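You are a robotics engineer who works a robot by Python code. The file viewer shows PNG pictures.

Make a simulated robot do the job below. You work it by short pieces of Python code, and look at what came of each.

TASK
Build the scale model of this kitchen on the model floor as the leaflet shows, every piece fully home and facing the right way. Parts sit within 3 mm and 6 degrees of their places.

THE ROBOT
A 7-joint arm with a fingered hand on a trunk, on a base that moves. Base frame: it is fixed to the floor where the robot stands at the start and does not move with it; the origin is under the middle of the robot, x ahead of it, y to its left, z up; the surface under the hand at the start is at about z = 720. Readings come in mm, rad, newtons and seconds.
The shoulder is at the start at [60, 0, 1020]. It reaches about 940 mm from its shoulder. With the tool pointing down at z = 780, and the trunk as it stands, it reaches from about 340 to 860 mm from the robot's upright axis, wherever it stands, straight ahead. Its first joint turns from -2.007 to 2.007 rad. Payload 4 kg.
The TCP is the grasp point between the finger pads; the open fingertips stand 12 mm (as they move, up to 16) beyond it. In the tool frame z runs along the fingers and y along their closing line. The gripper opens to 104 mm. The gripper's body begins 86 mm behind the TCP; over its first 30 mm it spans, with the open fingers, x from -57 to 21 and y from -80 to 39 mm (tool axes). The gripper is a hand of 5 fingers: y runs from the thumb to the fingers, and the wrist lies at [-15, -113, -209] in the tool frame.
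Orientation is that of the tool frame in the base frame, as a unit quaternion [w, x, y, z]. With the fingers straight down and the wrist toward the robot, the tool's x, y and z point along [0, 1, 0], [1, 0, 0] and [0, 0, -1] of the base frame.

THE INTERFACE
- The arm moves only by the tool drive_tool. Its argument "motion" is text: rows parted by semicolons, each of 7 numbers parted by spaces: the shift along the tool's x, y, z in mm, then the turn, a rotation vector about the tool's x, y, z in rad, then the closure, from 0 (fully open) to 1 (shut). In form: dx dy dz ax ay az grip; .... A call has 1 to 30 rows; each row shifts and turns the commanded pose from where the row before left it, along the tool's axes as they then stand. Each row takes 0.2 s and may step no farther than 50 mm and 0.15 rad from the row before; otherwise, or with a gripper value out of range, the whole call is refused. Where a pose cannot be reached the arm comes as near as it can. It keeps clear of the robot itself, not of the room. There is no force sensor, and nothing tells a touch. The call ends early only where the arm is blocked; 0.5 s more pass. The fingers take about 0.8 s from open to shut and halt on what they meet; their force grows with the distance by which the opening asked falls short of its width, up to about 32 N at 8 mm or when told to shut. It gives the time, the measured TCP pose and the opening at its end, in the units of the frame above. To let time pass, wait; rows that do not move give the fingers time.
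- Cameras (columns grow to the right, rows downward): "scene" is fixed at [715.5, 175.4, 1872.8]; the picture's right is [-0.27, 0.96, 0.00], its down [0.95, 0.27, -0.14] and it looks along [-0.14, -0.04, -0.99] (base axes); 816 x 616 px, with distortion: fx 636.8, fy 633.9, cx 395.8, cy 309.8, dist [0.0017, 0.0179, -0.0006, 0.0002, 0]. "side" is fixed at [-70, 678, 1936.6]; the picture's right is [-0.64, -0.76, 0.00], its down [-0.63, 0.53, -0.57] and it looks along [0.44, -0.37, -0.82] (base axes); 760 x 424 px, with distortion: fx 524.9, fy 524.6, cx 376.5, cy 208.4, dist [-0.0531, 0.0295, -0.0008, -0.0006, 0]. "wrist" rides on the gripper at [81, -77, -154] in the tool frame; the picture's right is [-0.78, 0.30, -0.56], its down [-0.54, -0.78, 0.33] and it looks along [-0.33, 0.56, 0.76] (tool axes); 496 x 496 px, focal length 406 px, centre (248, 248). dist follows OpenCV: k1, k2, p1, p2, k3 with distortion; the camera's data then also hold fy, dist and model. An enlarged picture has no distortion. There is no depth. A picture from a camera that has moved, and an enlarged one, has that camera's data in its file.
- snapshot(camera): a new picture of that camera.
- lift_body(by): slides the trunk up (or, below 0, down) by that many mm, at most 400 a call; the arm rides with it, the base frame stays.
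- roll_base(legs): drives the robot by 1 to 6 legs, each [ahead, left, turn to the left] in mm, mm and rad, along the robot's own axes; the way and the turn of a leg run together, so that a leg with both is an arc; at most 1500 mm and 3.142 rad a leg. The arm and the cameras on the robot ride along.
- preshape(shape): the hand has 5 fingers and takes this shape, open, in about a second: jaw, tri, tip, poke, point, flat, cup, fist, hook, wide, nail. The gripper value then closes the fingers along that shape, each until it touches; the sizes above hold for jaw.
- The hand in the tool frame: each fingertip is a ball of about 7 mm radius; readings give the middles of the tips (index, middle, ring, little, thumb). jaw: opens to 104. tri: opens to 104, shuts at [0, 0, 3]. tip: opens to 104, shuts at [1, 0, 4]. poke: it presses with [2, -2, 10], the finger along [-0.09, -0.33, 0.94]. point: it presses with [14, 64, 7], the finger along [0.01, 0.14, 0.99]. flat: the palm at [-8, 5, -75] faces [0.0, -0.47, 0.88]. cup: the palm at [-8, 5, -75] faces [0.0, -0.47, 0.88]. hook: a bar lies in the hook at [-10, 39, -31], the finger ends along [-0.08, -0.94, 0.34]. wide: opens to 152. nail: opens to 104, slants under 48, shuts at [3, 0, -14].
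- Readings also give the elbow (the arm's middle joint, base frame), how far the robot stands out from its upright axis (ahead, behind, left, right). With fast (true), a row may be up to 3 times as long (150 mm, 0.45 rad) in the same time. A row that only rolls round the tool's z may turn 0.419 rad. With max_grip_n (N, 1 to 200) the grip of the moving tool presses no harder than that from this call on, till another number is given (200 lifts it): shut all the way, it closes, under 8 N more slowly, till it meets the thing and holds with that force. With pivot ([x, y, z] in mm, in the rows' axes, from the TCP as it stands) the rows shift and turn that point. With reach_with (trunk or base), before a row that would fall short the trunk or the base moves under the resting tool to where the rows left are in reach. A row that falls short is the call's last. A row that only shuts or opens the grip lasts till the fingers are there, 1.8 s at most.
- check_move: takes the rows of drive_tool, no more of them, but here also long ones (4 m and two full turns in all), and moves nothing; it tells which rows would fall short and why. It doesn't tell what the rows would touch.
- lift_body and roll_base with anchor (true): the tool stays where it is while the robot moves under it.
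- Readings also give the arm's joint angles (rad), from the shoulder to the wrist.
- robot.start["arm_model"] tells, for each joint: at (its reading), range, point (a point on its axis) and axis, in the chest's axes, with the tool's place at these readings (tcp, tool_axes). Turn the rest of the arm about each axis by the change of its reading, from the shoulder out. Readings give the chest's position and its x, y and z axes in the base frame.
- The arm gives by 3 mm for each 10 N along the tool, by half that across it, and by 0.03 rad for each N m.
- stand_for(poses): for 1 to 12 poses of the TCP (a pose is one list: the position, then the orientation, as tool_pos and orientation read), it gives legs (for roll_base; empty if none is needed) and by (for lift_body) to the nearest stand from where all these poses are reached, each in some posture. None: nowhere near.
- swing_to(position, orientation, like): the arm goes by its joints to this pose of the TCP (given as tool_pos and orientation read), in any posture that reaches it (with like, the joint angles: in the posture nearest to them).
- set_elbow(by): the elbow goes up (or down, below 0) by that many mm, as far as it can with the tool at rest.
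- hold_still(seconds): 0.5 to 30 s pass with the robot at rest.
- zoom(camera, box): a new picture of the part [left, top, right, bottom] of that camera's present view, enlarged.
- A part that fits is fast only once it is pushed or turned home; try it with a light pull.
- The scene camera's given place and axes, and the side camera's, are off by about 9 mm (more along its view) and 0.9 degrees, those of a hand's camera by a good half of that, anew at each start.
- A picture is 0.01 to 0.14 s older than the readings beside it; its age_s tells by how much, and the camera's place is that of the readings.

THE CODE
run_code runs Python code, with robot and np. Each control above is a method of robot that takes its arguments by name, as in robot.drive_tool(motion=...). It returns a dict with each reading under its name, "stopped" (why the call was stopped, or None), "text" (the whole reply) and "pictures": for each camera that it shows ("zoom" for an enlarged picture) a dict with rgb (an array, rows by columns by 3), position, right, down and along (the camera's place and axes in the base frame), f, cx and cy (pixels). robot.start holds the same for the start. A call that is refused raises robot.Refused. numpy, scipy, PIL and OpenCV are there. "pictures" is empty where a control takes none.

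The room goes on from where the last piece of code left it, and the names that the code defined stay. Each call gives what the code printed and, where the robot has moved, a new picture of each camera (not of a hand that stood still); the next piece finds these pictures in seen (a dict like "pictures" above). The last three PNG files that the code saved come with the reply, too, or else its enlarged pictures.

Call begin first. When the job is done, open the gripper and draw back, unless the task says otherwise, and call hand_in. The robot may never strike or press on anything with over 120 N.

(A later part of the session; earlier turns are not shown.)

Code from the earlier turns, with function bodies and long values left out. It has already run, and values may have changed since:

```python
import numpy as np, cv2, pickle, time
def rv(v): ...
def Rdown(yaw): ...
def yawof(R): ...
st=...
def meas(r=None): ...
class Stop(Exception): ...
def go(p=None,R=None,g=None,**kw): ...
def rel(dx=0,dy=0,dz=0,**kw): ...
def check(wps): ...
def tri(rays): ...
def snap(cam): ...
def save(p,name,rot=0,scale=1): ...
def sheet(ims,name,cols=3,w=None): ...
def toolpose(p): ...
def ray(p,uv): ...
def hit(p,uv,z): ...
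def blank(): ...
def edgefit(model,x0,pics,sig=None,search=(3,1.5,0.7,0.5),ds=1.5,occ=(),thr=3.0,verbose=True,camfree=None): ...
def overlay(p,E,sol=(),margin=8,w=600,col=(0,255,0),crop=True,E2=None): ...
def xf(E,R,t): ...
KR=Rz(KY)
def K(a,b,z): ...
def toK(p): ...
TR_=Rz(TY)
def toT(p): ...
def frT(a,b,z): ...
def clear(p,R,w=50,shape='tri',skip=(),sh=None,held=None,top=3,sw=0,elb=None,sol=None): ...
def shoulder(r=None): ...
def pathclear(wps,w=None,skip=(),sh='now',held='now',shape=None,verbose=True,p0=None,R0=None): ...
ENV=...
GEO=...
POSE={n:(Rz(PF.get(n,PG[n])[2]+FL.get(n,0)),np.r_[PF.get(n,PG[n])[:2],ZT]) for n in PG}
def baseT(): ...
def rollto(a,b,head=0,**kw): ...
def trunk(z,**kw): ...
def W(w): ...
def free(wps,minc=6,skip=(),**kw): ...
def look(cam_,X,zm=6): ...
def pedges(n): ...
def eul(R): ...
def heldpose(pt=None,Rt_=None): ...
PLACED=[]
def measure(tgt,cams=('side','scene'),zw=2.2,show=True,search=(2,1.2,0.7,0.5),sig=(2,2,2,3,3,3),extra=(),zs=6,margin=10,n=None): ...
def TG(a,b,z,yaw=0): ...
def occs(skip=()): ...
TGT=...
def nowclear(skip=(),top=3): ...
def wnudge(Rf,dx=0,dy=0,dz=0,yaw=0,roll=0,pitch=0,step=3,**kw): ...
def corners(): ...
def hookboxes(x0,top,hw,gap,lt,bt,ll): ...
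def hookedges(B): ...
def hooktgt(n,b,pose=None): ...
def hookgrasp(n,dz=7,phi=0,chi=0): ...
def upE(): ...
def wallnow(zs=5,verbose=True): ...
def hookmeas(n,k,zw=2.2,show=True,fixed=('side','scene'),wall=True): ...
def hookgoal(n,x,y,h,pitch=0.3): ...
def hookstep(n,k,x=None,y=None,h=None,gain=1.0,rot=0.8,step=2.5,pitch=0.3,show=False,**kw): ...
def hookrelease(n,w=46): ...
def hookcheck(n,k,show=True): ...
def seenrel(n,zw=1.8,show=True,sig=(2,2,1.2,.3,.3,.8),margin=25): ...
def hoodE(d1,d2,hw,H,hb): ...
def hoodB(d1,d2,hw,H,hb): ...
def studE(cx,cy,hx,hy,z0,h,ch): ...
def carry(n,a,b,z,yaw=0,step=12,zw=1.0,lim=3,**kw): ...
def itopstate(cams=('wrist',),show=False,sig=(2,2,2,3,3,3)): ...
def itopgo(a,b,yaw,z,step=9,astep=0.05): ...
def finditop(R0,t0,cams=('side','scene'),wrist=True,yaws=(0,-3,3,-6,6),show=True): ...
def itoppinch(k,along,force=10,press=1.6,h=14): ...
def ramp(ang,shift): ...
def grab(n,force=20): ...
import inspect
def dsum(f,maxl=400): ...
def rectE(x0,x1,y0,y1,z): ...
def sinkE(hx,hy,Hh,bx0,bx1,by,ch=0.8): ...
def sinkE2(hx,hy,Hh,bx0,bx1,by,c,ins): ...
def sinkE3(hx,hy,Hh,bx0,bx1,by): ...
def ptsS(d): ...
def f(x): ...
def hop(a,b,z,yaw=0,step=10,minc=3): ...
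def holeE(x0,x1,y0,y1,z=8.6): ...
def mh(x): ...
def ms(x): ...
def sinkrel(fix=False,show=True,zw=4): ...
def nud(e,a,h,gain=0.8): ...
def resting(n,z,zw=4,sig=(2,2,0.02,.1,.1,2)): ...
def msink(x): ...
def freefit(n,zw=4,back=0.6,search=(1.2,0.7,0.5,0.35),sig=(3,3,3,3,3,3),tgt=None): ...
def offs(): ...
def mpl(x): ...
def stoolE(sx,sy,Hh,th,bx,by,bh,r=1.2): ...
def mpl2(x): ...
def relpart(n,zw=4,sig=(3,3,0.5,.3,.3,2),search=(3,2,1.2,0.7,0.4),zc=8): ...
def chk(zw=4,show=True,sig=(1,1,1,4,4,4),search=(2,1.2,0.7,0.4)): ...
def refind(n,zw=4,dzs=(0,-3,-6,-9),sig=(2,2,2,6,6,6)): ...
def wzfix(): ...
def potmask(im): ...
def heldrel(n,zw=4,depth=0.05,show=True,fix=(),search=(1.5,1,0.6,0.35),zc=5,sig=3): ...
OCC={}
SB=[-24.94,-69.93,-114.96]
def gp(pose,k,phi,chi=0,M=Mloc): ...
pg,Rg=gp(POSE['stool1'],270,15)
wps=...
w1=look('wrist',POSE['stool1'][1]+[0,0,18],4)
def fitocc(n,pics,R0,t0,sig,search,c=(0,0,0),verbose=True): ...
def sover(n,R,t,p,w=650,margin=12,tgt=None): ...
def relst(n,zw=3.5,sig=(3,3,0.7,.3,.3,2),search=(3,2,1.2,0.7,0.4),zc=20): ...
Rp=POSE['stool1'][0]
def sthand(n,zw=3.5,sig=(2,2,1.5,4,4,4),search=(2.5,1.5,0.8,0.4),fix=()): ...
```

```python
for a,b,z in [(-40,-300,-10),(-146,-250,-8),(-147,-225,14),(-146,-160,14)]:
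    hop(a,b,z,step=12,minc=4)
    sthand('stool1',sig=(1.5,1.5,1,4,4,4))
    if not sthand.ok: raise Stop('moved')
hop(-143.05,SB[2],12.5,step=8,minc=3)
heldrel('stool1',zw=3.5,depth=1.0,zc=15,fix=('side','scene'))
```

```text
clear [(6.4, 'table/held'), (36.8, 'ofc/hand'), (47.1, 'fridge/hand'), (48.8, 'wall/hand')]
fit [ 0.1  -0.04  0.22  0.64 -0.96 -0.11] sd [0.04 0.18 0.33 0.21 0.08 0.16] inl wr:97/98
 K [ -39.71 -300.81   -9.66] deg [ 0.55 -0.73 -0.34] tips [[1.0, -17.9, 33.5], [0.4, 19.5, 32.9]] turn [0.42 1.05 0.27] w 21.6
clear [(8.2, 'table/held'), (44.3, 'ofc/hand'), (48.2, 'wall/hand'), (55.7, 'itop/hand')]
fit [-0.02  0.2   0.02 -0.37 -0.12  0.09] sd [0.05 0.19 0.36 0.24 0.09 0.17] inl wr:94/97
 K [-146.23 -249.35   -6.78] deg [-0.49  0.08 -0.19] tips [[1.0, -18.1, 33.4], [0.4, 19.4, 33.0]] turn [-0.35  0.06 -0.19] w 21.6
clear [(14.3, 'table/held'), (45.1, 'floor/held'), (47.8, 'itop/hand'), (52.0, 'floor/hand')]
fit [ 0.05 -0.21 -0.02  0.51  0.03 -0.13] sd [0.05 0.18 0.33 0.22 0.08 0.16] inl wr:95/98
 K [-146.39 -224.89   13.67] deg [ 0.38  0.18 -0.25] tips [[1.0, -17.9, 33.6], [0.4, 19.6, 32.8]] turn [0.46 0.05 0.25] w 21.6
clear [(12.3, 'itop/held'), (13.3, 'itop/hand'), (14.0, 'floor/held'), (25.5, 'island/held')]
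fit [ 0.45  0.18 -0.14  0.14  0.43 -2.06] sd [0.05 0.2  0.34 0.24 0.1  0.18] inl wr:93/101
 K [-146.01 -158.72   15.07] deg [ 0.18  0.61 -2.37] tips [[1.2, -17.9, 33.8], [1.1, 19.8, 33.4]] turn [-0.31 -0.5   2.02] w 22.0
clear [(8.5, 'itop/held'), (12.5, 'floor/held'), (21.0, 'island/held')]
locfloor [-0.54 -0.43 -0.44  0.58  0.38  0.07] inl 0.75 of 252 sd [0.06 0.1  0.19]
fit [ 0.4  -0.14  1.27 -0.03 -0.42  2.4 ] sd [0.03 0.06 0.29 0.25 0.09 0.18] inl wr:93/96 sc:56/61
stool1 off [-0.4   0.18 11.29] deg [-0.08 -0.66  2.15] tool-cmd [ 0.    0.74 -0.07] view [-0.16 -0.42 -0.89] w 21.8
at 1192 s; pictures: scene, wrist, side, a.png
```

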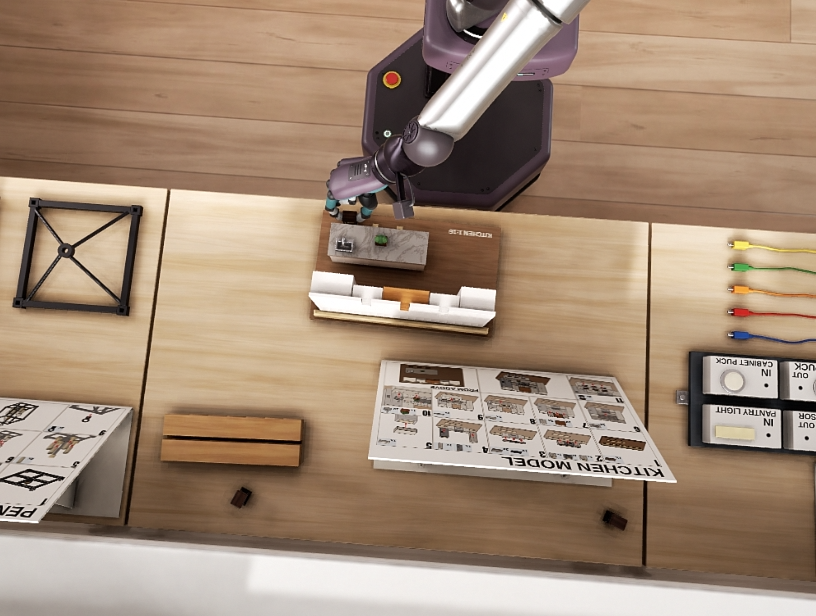

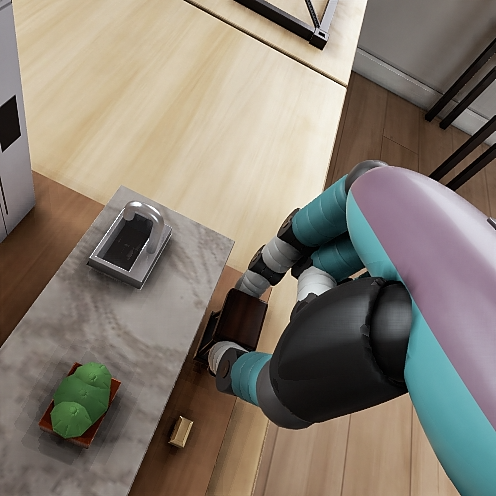

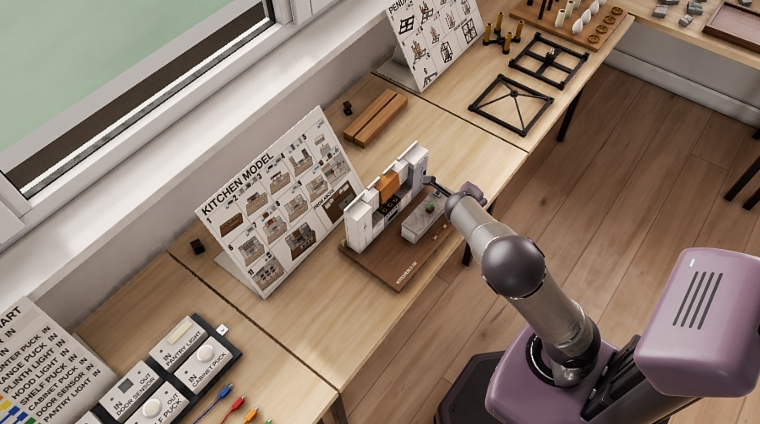

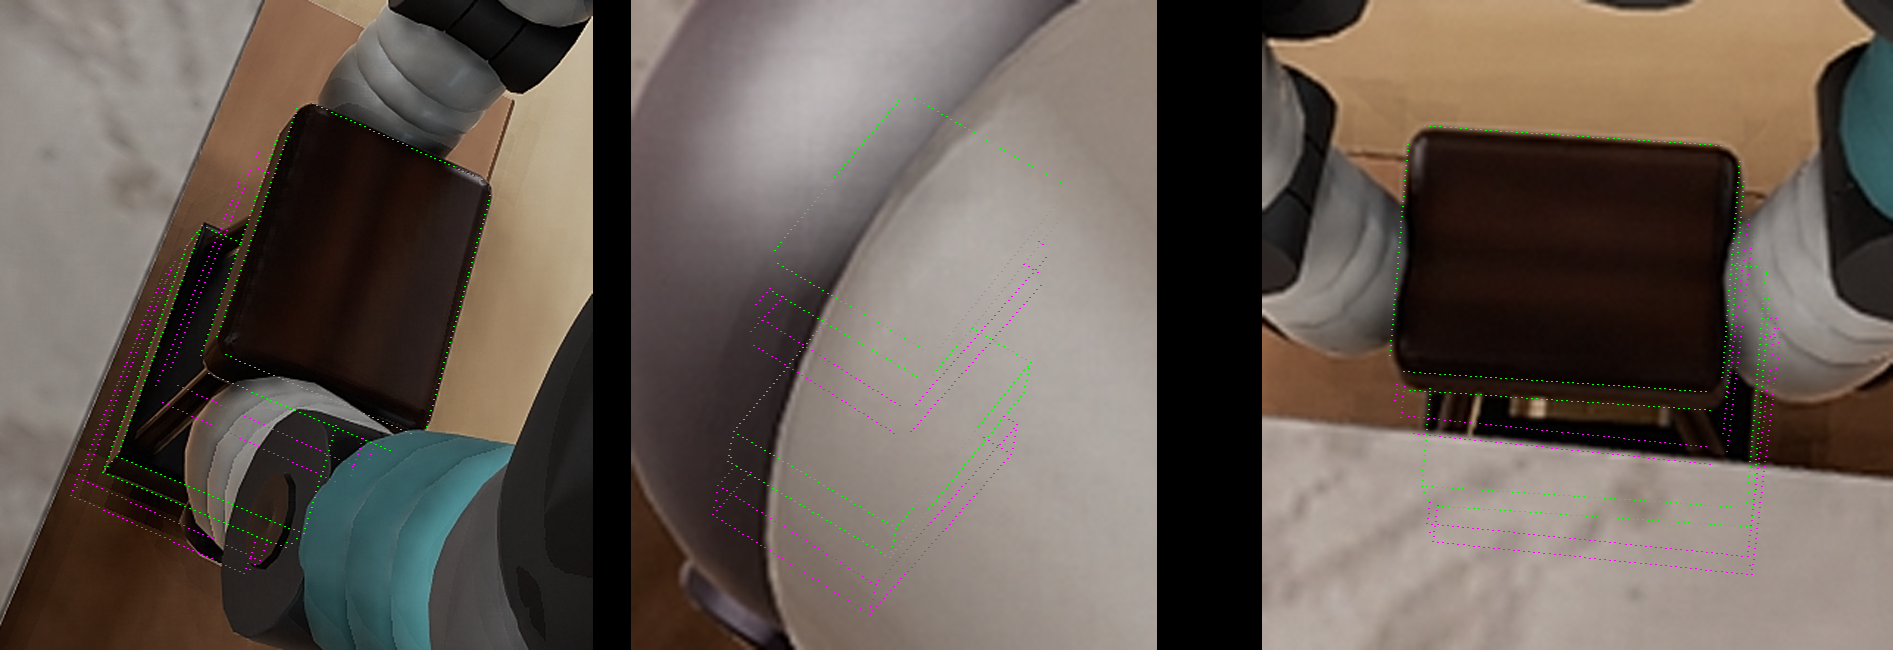

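```python
nud(measure.e,measure.a,8.6,gain=0.8)
heldrel('stool1',zw=3.5,depth=0.5,zc=15,fix=('scene',))
```

```text
locfloor [ 0.65  0.03 -0.88  0.5   0.04 -0.32] inl 0.75 of 253 sd [0.06 0.11 0.19]
fit [-0.04  0.21  0.25 -1.09 -0.29 -0.08] sd [0.03 0.06 0.26 0.27 0.09 0.19] inl wr:94/97 sc:34/61
stool1 off [-0.38 -0.56  8.83] deg [-1.23 -0.18  0.57] tool-cmd [-0.37  0.46  0.47] view [-0.19 -0.42 -0.89] w 21.7
at 1193 s; pictures: scene, wrist, side, a.png
```

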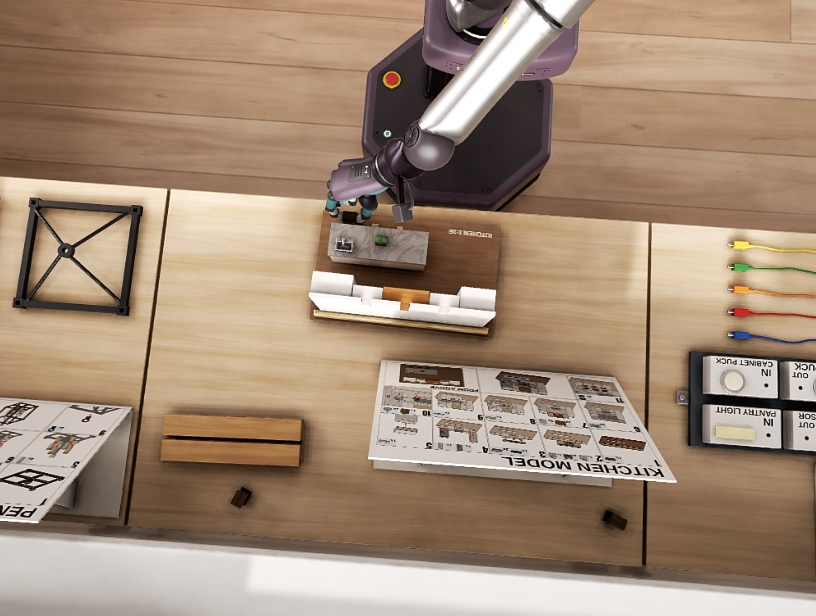

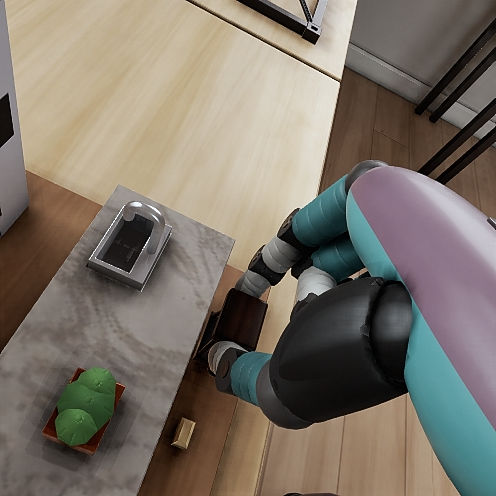

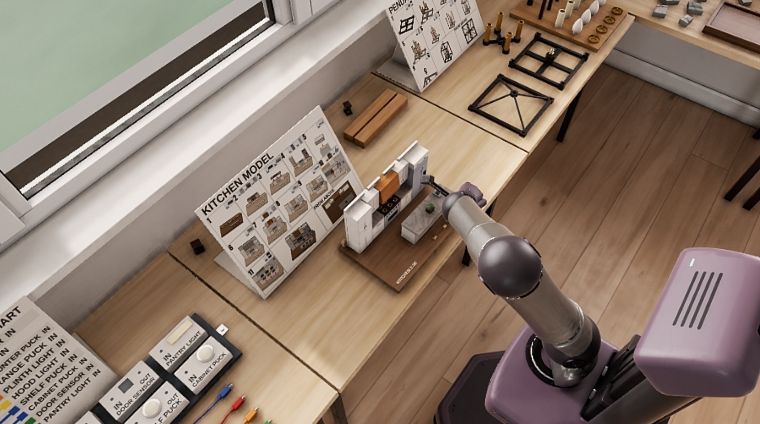

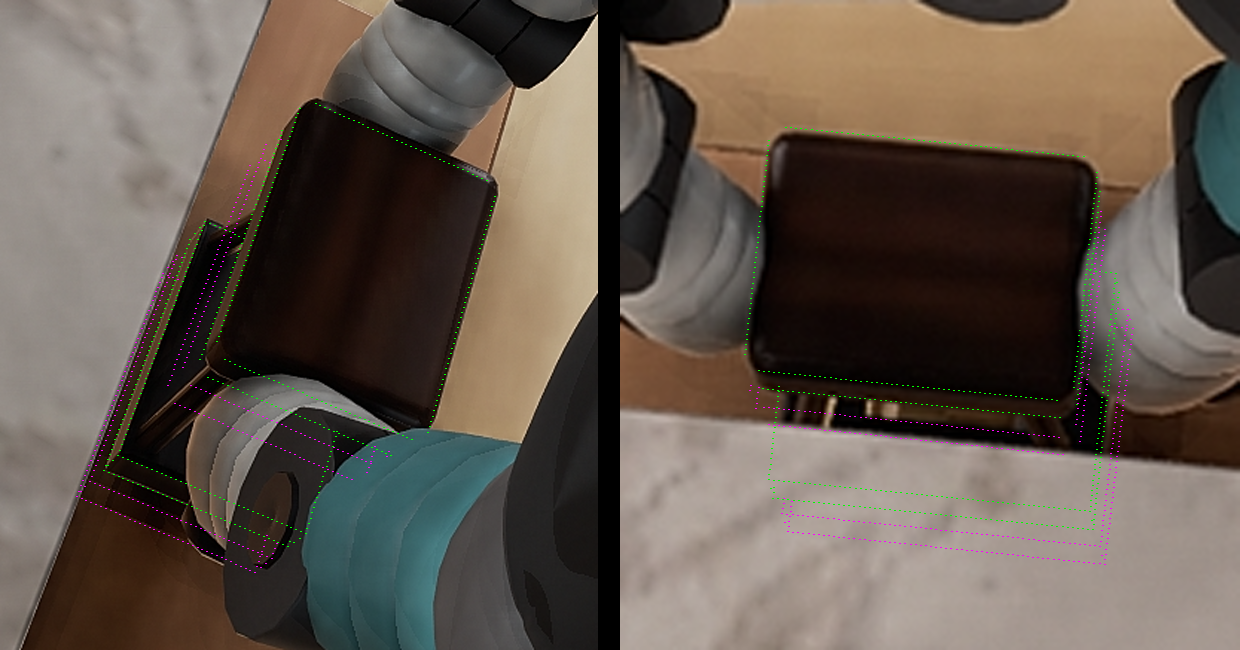

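```python
nud(measure.e,measure.a*0.5,3.0,gain=0.7)
heldrel('stool1',zw=3.5,depth=0.5,zc=15,fix=('scene',),search=(2.5,1.5,0.8,0.4))
```

```text
locfloor [ 0.91  0.55 -0.37  0.68  0.05  1.02] inl 0.72 of 250 sd [0.06 0.1  0.17]
fit [ 0.48 -0.3  -0.36  0.27  1.53 -0.24] sd [0.04 0.07 0.3  0.27 0.12 0.19] inl wr:74/79 sc:53/57
stool1 off [-0.2   0.21  3.13] deg [-0.28  1.4   0.31] tool-cmd [0.44 0.6  0.14] view [-0.19 -0.41 -0.89] w 21.7
at 1194 s; pictures: scene, wrist, side, a.png
```

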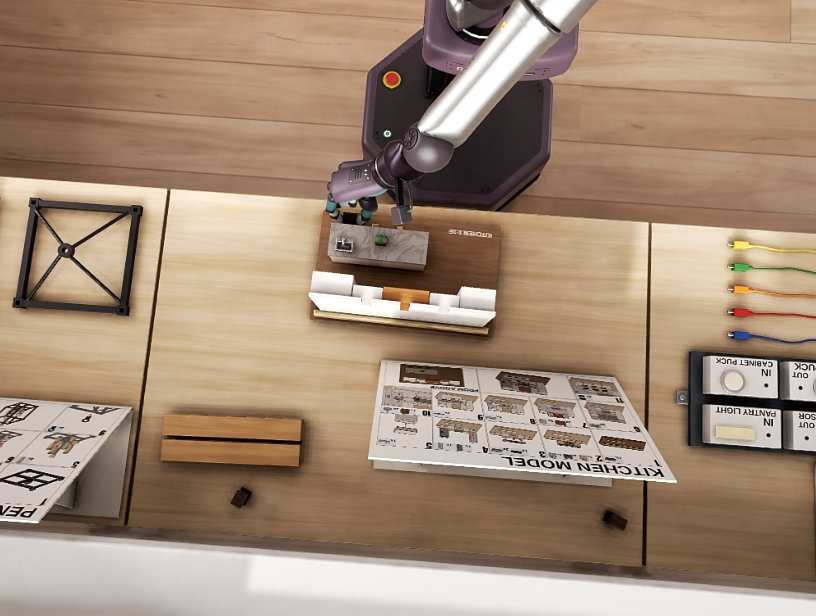

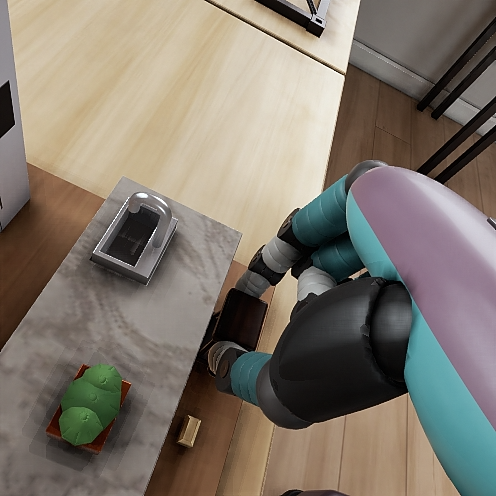

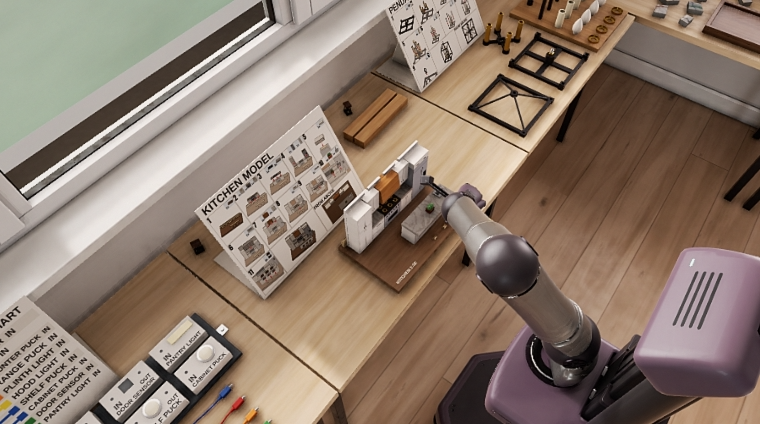

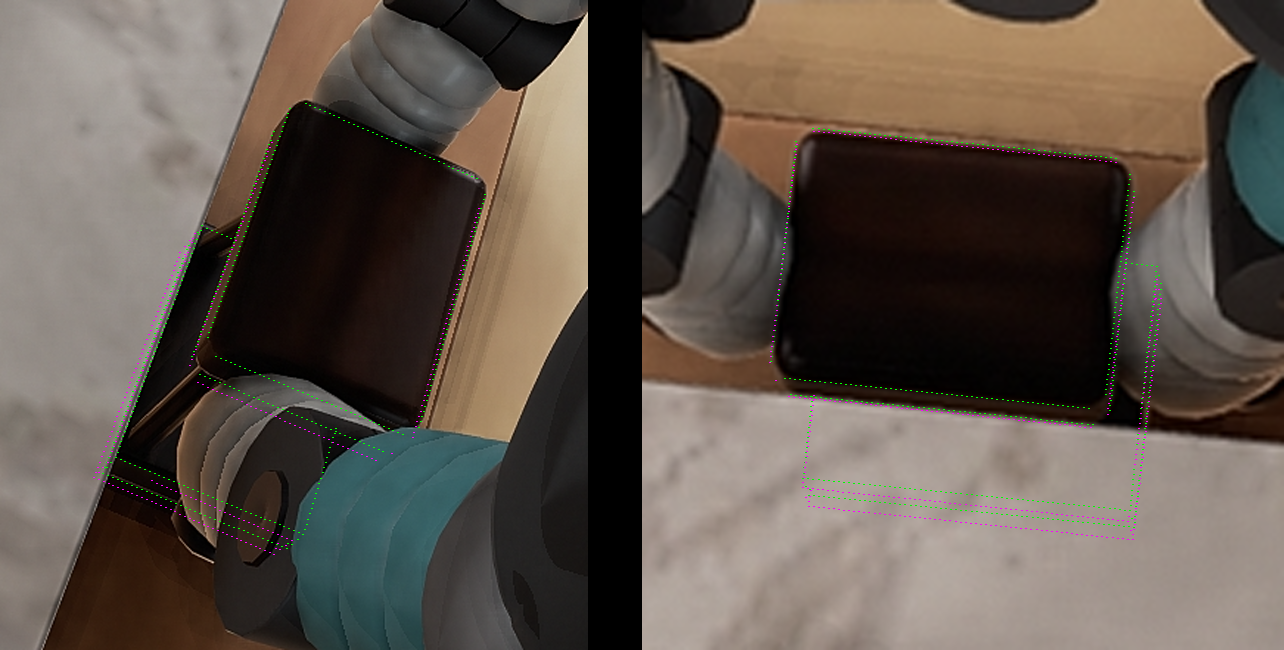

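```python
wnudge(KR,dx=-0.7,dy=-0.2,dz=-4.6,step=1.5)
heldrel('stool1',zw=3.5,depth=0.5,zc=15,fix=('scene',),show=False)
print(st.r['fingertips'])
wnudge(KR,dz=1.2,step=1.5)
s1=look('scene',TGT['stool1'][1]+[0,0,35],6)
go(g=W(28),quiet=True); st.held=None; robot.hold_still(seconds=0.5)
print(st.r['fingertips'],st.r['gripper_width'])
s2=look('scene',TGT['stool1'][1]+[0,0,35],6)
E_=np.concatenate([xf(pedges('stool1')[:4],*TG(-143.05,SB[2]+d,0,0)) for d in(-45,0,45)])
sheet([overlay(p,E_,[],margin=12,w=1100) for p in (s1,s2)],'a.png',cols=1)
```

```text
locfloor [ 0.34 -0.8   0.31  0.28 -0.58  0.33] inl 0.70 of 247 sd [0.06 0.1  0.17]
fit [-0.59  0.35 -0.23 -0.39 -1.83  0.13] sd [0.04 0.06 0.28 0.32 0.11 0.21] inl wr:73/75 sc:50/52
stool1 off [-0.32 -0.56 -0.98] deg [-1.02 -0.38  0.4 ] tool-cmd [-0.17  0.11  0.58] view [-0.19 -0.41 -0.89] w 21.7
[[0.0, 19.4, 4.2], [-9.0, -2.7, -58.3], [-25.9, -5.0, -65.6], [-37.2, -5.4, -70.1], [0.3, -17.8, 3.0]]
[[-0.2, 21.0, 3.8], [-8.4, -4.3, -49.7], [-25.0, -7.1, -60.3], [-36.7, -8.0, -64.7], [-0.7, -22.3, 3.1]] 27.4
at 1198 s; pictures: scene, wrist, side, a.png
```

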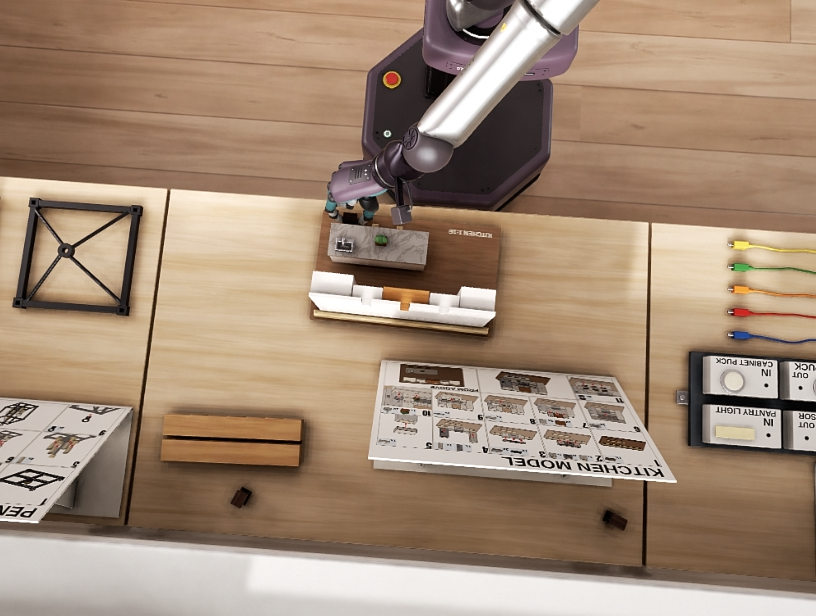

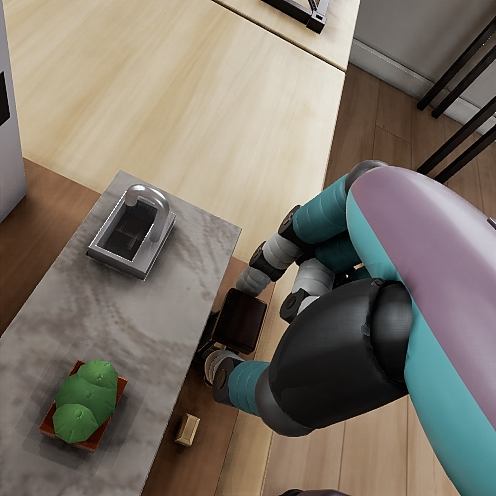

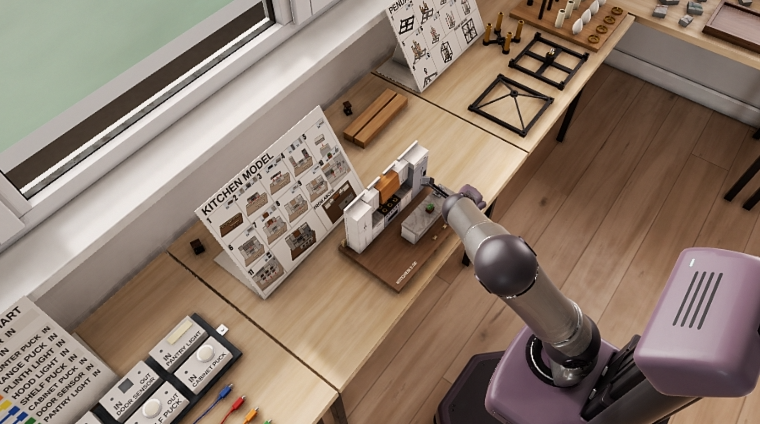

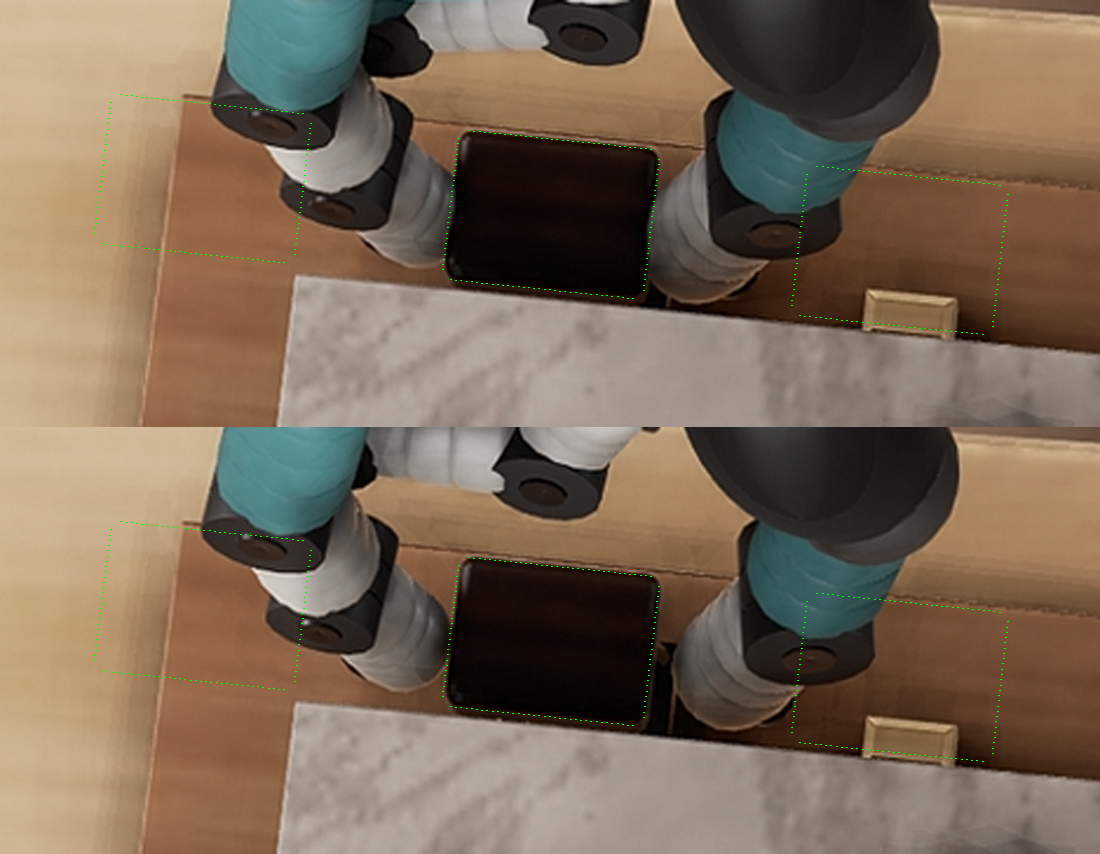

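```python
wnudge(KR,dy=-1.2,step=2)
wnudge(KR,dx=-3,dz=16,step=5)
POSE['stool1']=TGT['stool1']; PLACED.append('stool1')
free([(st.p+KR@[-15,0,45],st.R,W(38))],minc=3,step=15,quiet=True)
free([(K(-110,-290,150),Rdown(-30),W(38))],quiet=True)
def checkst(n):
    R0,t0=TGT[n]; pics=[look(k,t0+[0,0,20],6) for k in('side','scene')]
    R,t=fitocc(n,pics,R0,t0,(1.5,1.5,2,2,2,3),(2,1.2,0.7,0.4))
    POSE[n]=(R,t); print(n,'off',(t-t0)@KR,'deg',eul(R@R0.T)@KR)
    return [sover(n,R,t,p,w=550,margin=10) for p in pics]
sheet(checkst('stool1'),'a.png',cols=2)
print(st.r['joint angles'],st.r['elbow'])
```

```text
clear [(13.8, 'itop/hand'), (15.4, 'stool1/hand'), (28.2, 'island/hand'), (50.0, 'plant/hand')]
clear [(41.2, 'itop/hand'), (51.6, 'stool1/hand'), (52.9, 'sink/hand'), (56.0, 'plant/hand')]
fit [-0.32 -0.03 -0.1  -0.19  0.05  0.3 ] sd [0.11 0.11 0.13 0.2  0.19 0.29] inl si:95/163 sc:79/98
stool1 off [-0.32  0.03 -0.1 ] deg [-0.18  0.08  0.3 ]
[0.632, 0.419, -0.182, 1.511, 0.182, 0.578, -0.154] [117.7, 68.6, 1219.8]
at 1203 s; pictures: scene, wrist, side, a.png
```

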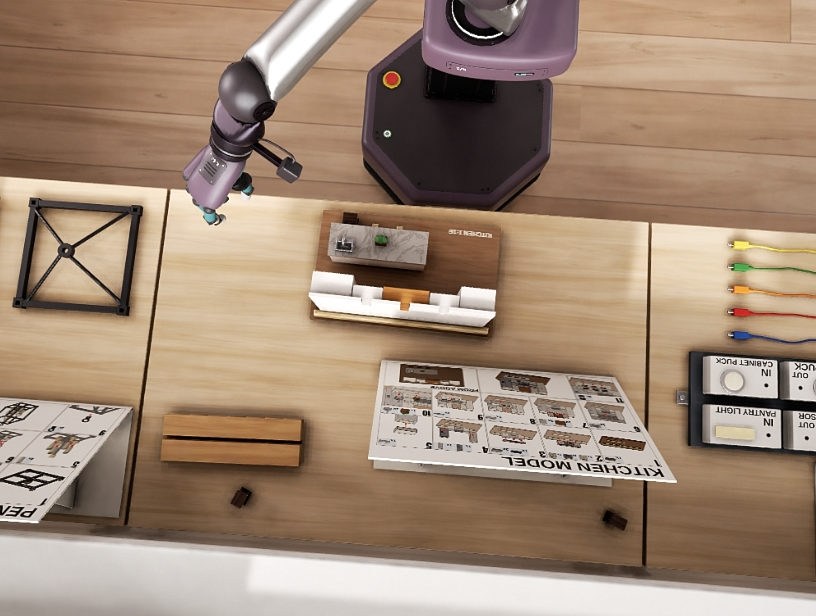

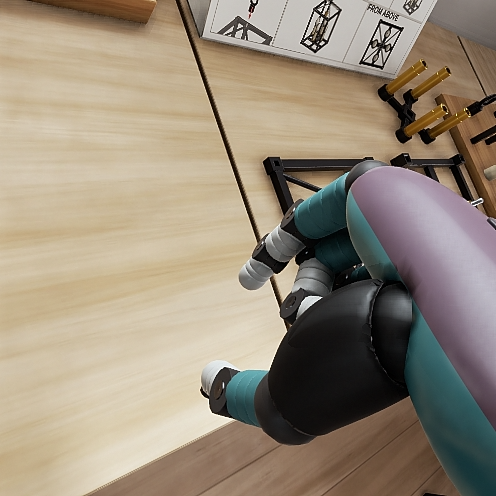

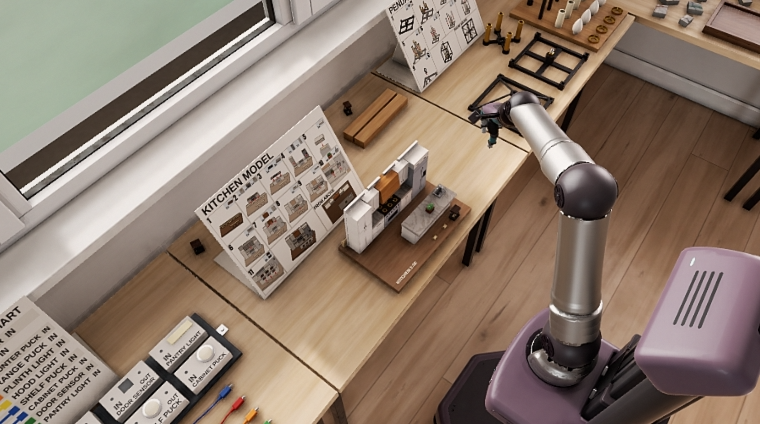

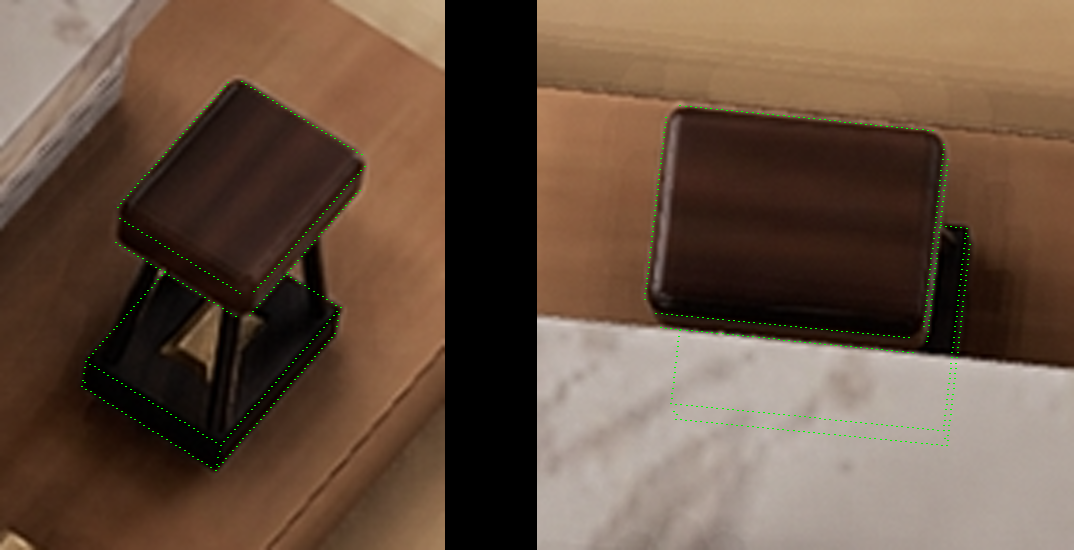

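```python
print(st.r['stands out'], st.r['chest position'], st.r['trunk travel left (down, up)'], baseT())
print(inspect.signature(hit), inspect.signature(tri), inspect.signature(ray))
sc=snap('scene'); sd=snap('side')
for z in (700,750,800,850):
    print(z,[toT(hit(sc,np.array(u,float),z)).round(0).tolist() for u in [(500,80),(424,40),(578,40)]])
print([ (k,v) for k,v in ENV.items()] if isinstance(ENV,dict) else ENV)
z1=robot.zoom(camera='side',box=[440,230,760,424])['pictures']['zoom']['rgb']; save(z1,'a.png')
```

```text
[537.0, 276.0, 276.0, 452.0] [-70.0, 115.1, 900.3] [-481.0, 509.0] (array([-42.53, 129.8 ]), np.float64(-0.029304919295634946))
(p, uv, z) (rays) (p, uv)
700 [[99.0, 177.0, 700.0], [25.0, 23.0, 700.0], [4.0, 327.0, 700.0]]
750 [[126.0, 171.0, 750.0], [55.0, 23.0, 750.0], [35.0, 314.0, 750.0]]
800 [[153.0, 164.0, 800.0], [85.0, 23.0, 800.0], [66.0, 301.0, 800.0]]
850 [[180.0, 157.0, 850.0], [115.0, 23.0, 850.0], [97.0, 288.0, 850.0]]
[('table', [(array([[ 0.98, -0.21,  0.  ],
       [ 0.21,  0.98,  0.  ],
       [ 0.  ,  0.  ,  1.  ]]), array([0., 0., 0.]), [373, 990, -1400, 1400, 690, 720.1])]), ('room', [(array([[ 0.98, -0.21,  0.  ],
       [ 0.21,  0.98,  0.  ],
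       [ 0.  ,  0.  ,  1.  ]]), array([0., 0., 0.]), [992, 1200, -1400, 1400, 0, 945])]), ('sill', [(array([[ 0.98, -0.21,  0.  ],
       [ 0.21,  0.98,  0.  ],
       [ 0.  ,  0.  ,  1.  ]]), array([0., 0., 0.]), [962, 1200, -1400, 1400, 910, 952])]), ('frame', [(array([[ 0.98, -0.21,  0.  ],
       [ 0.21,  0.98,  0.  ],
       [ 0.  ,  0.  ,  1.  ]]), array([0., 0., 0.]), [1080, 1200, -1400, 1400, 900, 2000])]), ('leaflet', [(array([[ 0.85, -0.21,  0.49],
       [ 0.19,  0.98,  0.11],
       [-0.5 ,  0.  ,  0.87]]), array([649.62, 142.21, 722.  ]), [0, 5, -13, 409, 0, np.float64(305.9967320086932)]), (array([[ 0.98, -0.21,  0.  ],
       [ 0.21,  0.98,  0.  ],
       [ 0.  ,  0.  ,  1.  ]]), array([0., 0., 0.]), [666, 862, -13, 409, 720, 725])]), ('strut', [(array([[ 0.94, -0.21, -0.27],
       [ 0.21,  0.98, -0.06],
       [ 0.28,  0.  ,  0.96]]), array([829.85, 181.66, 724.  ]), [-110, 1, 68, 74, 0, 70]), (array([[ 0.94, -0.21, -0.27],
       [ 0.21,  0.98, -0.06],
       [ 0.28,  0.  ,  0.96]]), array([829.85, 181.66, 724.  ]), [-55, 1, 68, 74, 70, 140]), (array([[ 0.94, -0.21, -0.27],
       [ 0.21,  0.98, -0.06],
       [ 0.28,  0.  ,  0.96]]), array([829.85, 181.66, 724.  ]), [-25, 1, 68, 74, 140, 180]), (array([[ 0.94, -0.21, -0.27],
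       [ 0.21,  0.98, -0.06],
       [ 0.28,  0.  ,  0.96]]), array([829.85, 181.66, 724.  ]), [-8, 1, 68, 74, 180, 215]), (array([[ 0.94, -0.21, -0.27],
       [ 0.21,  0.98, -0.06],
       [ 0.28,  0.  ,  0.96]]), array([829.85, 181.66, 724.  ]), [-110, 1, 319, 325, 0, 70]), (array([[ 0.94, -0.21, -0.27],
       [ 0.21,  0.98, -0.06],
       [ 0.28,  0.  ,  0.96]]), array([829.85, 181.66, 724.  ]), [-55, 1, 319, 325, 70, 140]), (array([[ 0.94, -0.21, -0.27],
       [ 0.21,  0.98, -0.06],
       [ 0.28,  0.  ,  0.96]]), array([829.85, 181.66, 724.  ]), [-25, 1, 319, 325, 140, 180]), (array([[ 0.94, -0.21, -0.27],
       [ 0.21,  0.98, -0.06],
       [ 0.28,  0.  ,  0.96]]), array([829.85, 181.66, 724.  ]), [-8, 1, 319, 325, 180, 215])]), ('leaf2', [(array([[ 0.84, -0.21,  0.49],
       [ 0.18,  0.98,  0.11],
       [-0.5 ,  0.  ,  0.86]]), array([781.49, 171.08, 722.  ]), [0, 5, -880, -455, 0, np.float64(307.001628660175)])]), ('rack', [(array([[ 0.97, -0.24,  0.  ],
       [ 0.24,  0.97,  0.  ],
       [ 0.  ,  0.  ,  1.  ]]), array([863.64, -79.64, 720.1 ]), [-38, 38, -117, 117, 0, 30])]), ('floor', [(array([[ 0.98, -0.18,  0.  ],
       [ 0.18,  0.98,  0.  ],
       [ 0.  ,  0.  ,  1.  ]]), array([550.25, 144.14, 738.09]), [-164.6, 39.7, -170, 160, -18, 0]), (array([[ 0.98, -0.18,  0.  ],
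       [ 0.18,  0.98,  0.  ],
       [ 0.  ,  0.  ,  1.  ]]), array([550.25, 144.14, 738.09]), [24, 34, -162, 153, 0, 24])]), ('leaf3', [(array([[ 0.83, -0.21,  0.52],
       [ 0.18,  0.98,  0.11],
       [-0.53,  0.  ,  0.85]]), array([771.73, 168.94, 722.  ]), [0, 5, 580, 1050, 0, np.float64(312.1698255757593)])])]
at 1203 s; pictures: a.png
```

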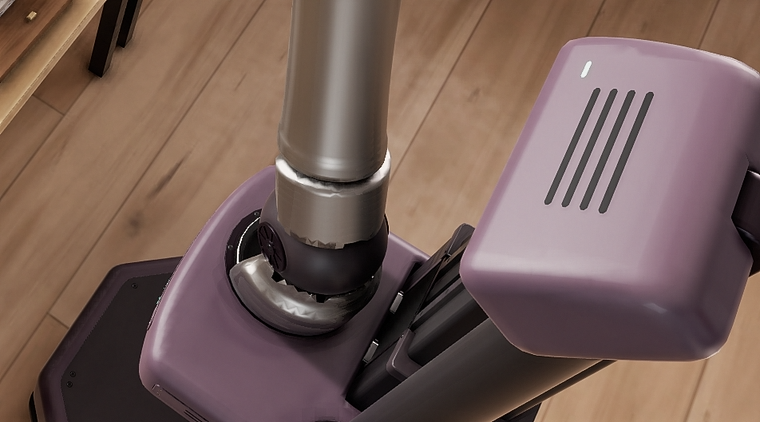

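```python
trunk(1050)
rollto(120,-130)
pg,Rg=gp(POSE['stool2'],270,15)
print(toT(pg),yawof(Rg), clear(pg,Rg,38,'tip',skip=('stool2',),sh=shoulder()), clear(pg+[0,0,40],Rg,38,'tip',skip=('stool2',),sh=shoulder()))
wps=[(frT(720,-280,860),Rg,W(38)),(pg+TR_@[-60,0,35] if TR_.shape==(3,3) else None,Rg,W(38)),(pg+[0,0,25],Rg,W(38)),(pg,Rg,W(38))]
print(TR_)
c=check(wps); print(pathclear(wps[:3]))
blank()
```

```text
chest [-69.7, 115.5, 1048.0] tcp [ 494.  -161.8 1038.7]
base (array([ 117.77, -123.24]), np.float64(-0.25848803734796455)) tcpT [ 610.47 -518.85 1038.7 ] yawT -42.6
[ 924.03 -238.04  757.78] -10.256325291740051 [(26.6, 'room/hand'), (27.1, 'table/hand'), (27.3, 'rack/hand')] [(20.1, 'sill/hand'), (26.6, 'room/hand'), (50.4, 'rack/hand')]
[[ 0.98 -0.21  0.  ]
 [ 0.21  0.98  0.  ]
 [ 0.    0.    1.  ]]
every row is in reach
fingertips at the last pose, as now bent (base frame): [[979.0, -37.0, 756.0], [946.0, -53.0, 804.0], [940.0, -70.0, 806.0], [936.0, -82.0, 810.0], [927.0, -28.0, 757.0]]
clear [(16.3, 'stool2/hand'), (26.6, 'room/hand'), (27.9, 'rack/hand'), (32.7, 'sill/hand')]
[(16.3, 'stool2/hand'), (26.6, 'room/hand'), (27.9, 'rack/hand'), (32.7, 'sill/hand')]
at 1208 s; pictures: scene, wrist, side
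```

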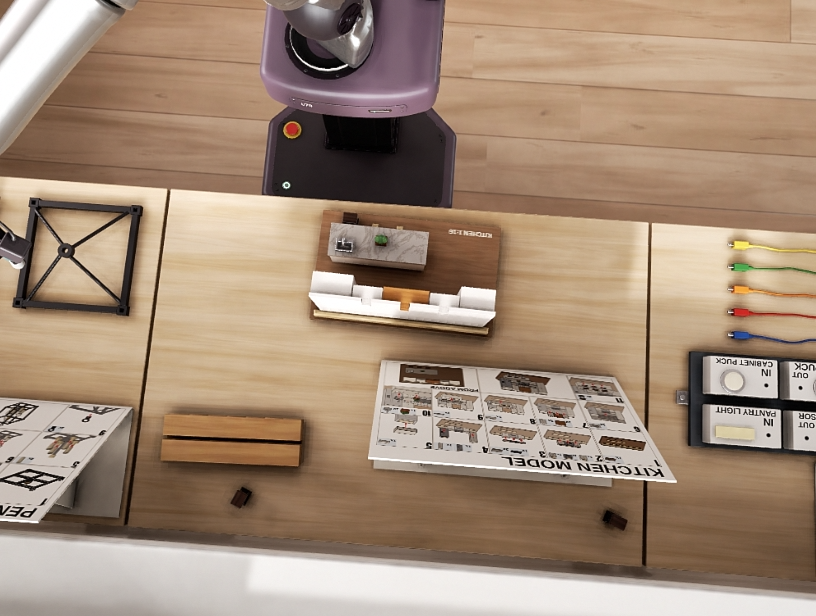

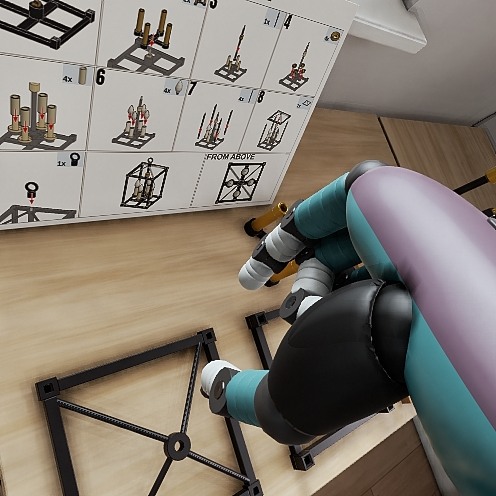

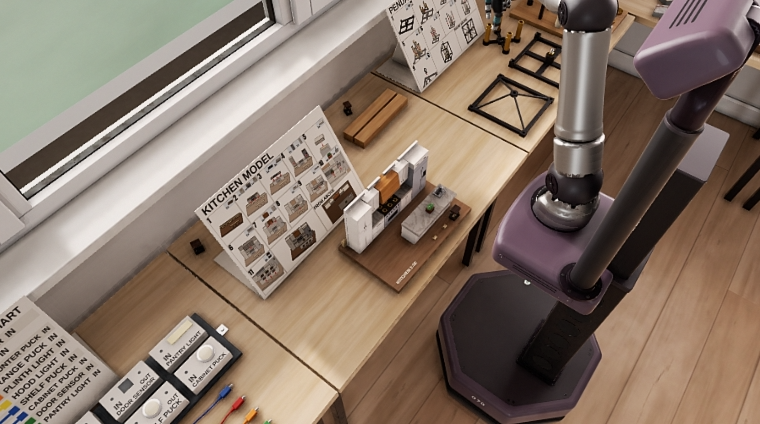

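```python
free(wps[:1],quiet=True); print(st.r['elbow'],nowclear())
free(wps[1:3],step=20,quiet=True); print(st.r['elbow'],st.r['joint angles'],nowclear())
free([(pg+[0,0,12],Rg,W(38))],minc=2,step=8,quiet=True)
tips=relst('stool2')
```

```text
clear [(108.2, 'rack/hand'), (129.3, 'table/hand'), (152.3, 'wall/hand'), (183.2, 'leaf2/hand')]
[399.2, -187.5, 1319.6] [(109.9, 'rack/hand'), (130.6, 'table/hand'), (151.9, 'wall/hand')]
clear [(16.3, 'stool2/hand'), (26.6, 'room/hand'), (27.9, 'rack/hand'), (32.7, 'sill/hand')]
[529.4, -73.7, 1168.7] [0.175, 1.223, -0.077, 0.904, 0.443, 0.354, -0.061] [(18.7, 'stool2/hand'), (27.4, 'room/hand'), (31.3, 'sill/hand')]
clear [(8.2, 'stool2/hand'), (26.6, 'room/hand'), (32.9, 'rack/hand')]
fit [-0.88 -0.06 -0.11  0.04 -0.02 -0.1 ] sd [0.11 0.06 0.28 0.08 0.12 0.15] inl wr:129/130
tips in part [[-0.0, -25.4, 46.7], [-0.2, 27.4, 47.5]] hand err [-0.42  0.31  0.11] yaw -0.1
at 1216 s; pictures: scene, wrist, side, a.png
```

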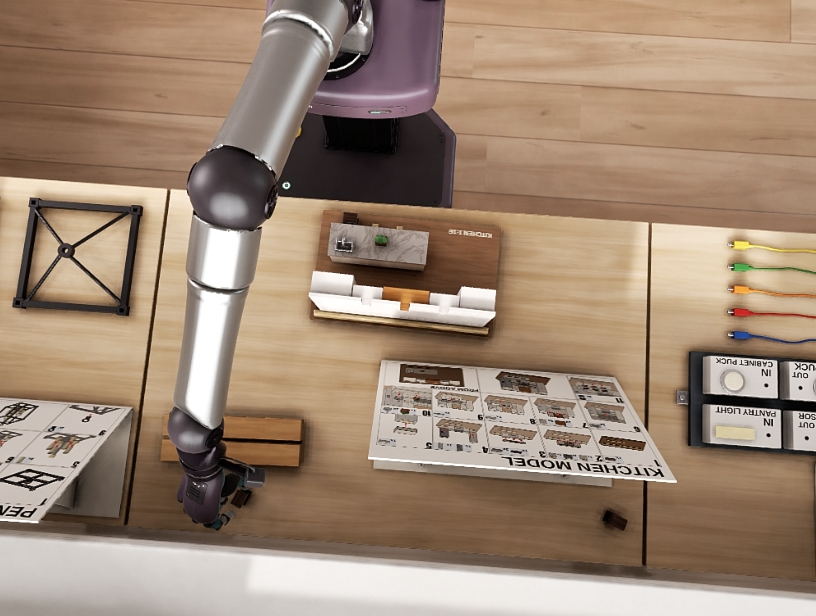

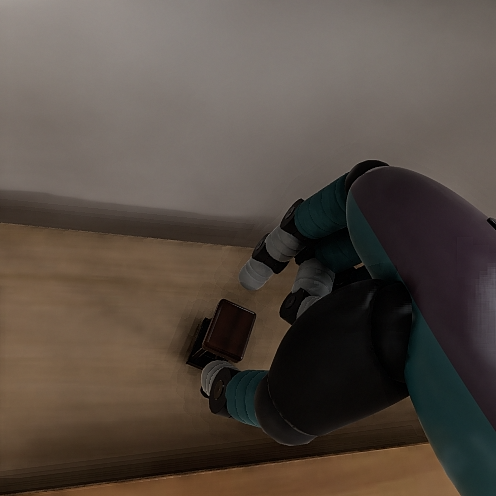

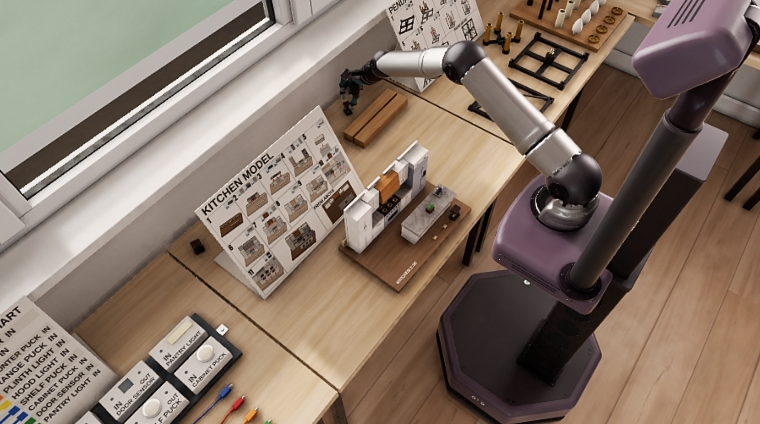

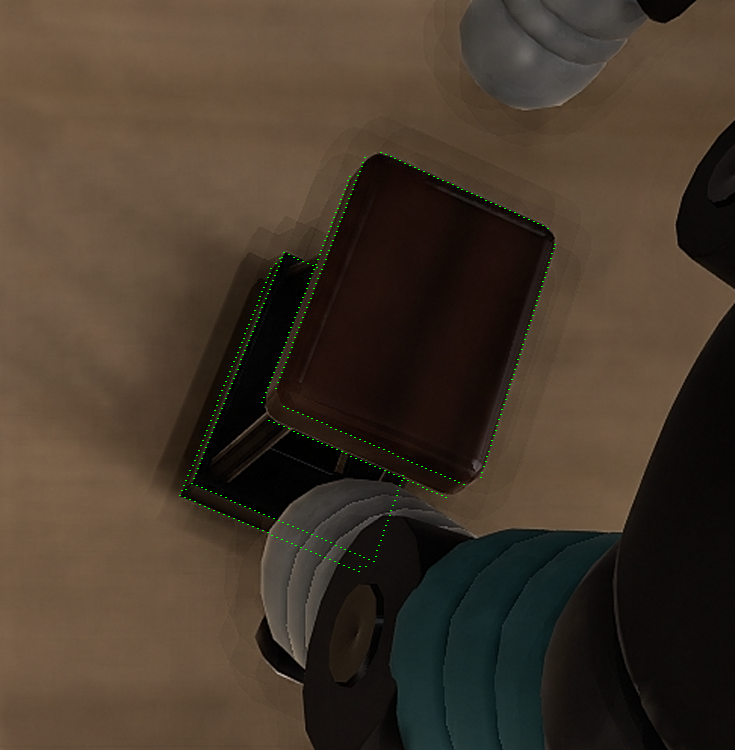

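```python
def godown(n,zt=33.6,roll=-2.0):
    Rp=POSE[n][0]; tips=relst(n); m=tips.mean(0)
    wnudge(Rp,dx=-m[0],dy=-m[1],dz=zt-m[2],roll=roll,step=4)
    for i in range(3):
        tips=relst(n); m=tips.mean(0)
        if abs(m[0])<1.3 and abs(m[1])<1.5 and abs(m[2]-zt)<0.95: return True
        wnudge(Rp,dx=-m[0]*0.7,dy=-m[1]*0.7,dz=(zt-m[2])*0.7,step=2)
    return False
if godown('stool2'):
    grab('stool2',6)
    sthand('stool2')
    rel(dz=6,step=3,quiet=True)
    sthand('stool2')
```

```text
fit [-0.88 -0.06 -0.12  0.04 -0.02 -0.1 ] sd [0.11 0.06 0.28 0.08 0.12 0.15] inl wr:129/130
tips in part [[-0.0, -25.4, 46.7], [-0.2, 27.4, 47.5]] hand err [-0.42  0.32  0.11] yaw -0.1
fit [ 0.03  0.27  0.54  0.06 -0.09  0.01] sd [0.12 0.06 0.27 0.08 0.13 0.16] inl wr:124/133
tips in part [[-1.1, -27.3, 33.7], [-1.3, 25.5, 32.6]] hand err [ 0.12 -1.03 -0.3 ] yaw 0.0
grip w 22.5 [[-0.2, 17.5, 4.3], [-7.9, -2.8, -57.0], [0.2, -19.2, 2.9]]
fit [ 1.19  0.5  -0.31 -0.36 -0.21  0.08] sd [0.16 0.1  0.38 0.09 0.2  0.16] inl wr:97/104
 K [ 366.25 -248.44  -17.09] deg [-0.41  0.15 69.44] tips [[-0.6, -17.3, 31.9], [-0.6, 19.4, 32.3]] turn [-0.24 -0.32 -0.16] w 22.5
fit [ 0.18 -0.03  0.06  0.09  0.26 -0.05] sd [0.16 0.09 0.35 0.09 0.21 0.16] inl wr:99/104
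 K [ 365.47 -248.01  -11.27] deg [-0.18  0.26 69.4 ] tips [[-0.6, -17.1, 32.0], [-0.6, 19.6, 32.1]] turn [0.25 0.04 0.12] w 22.5
at 1220 s; pictures: scene, wrist, side, a.png
```

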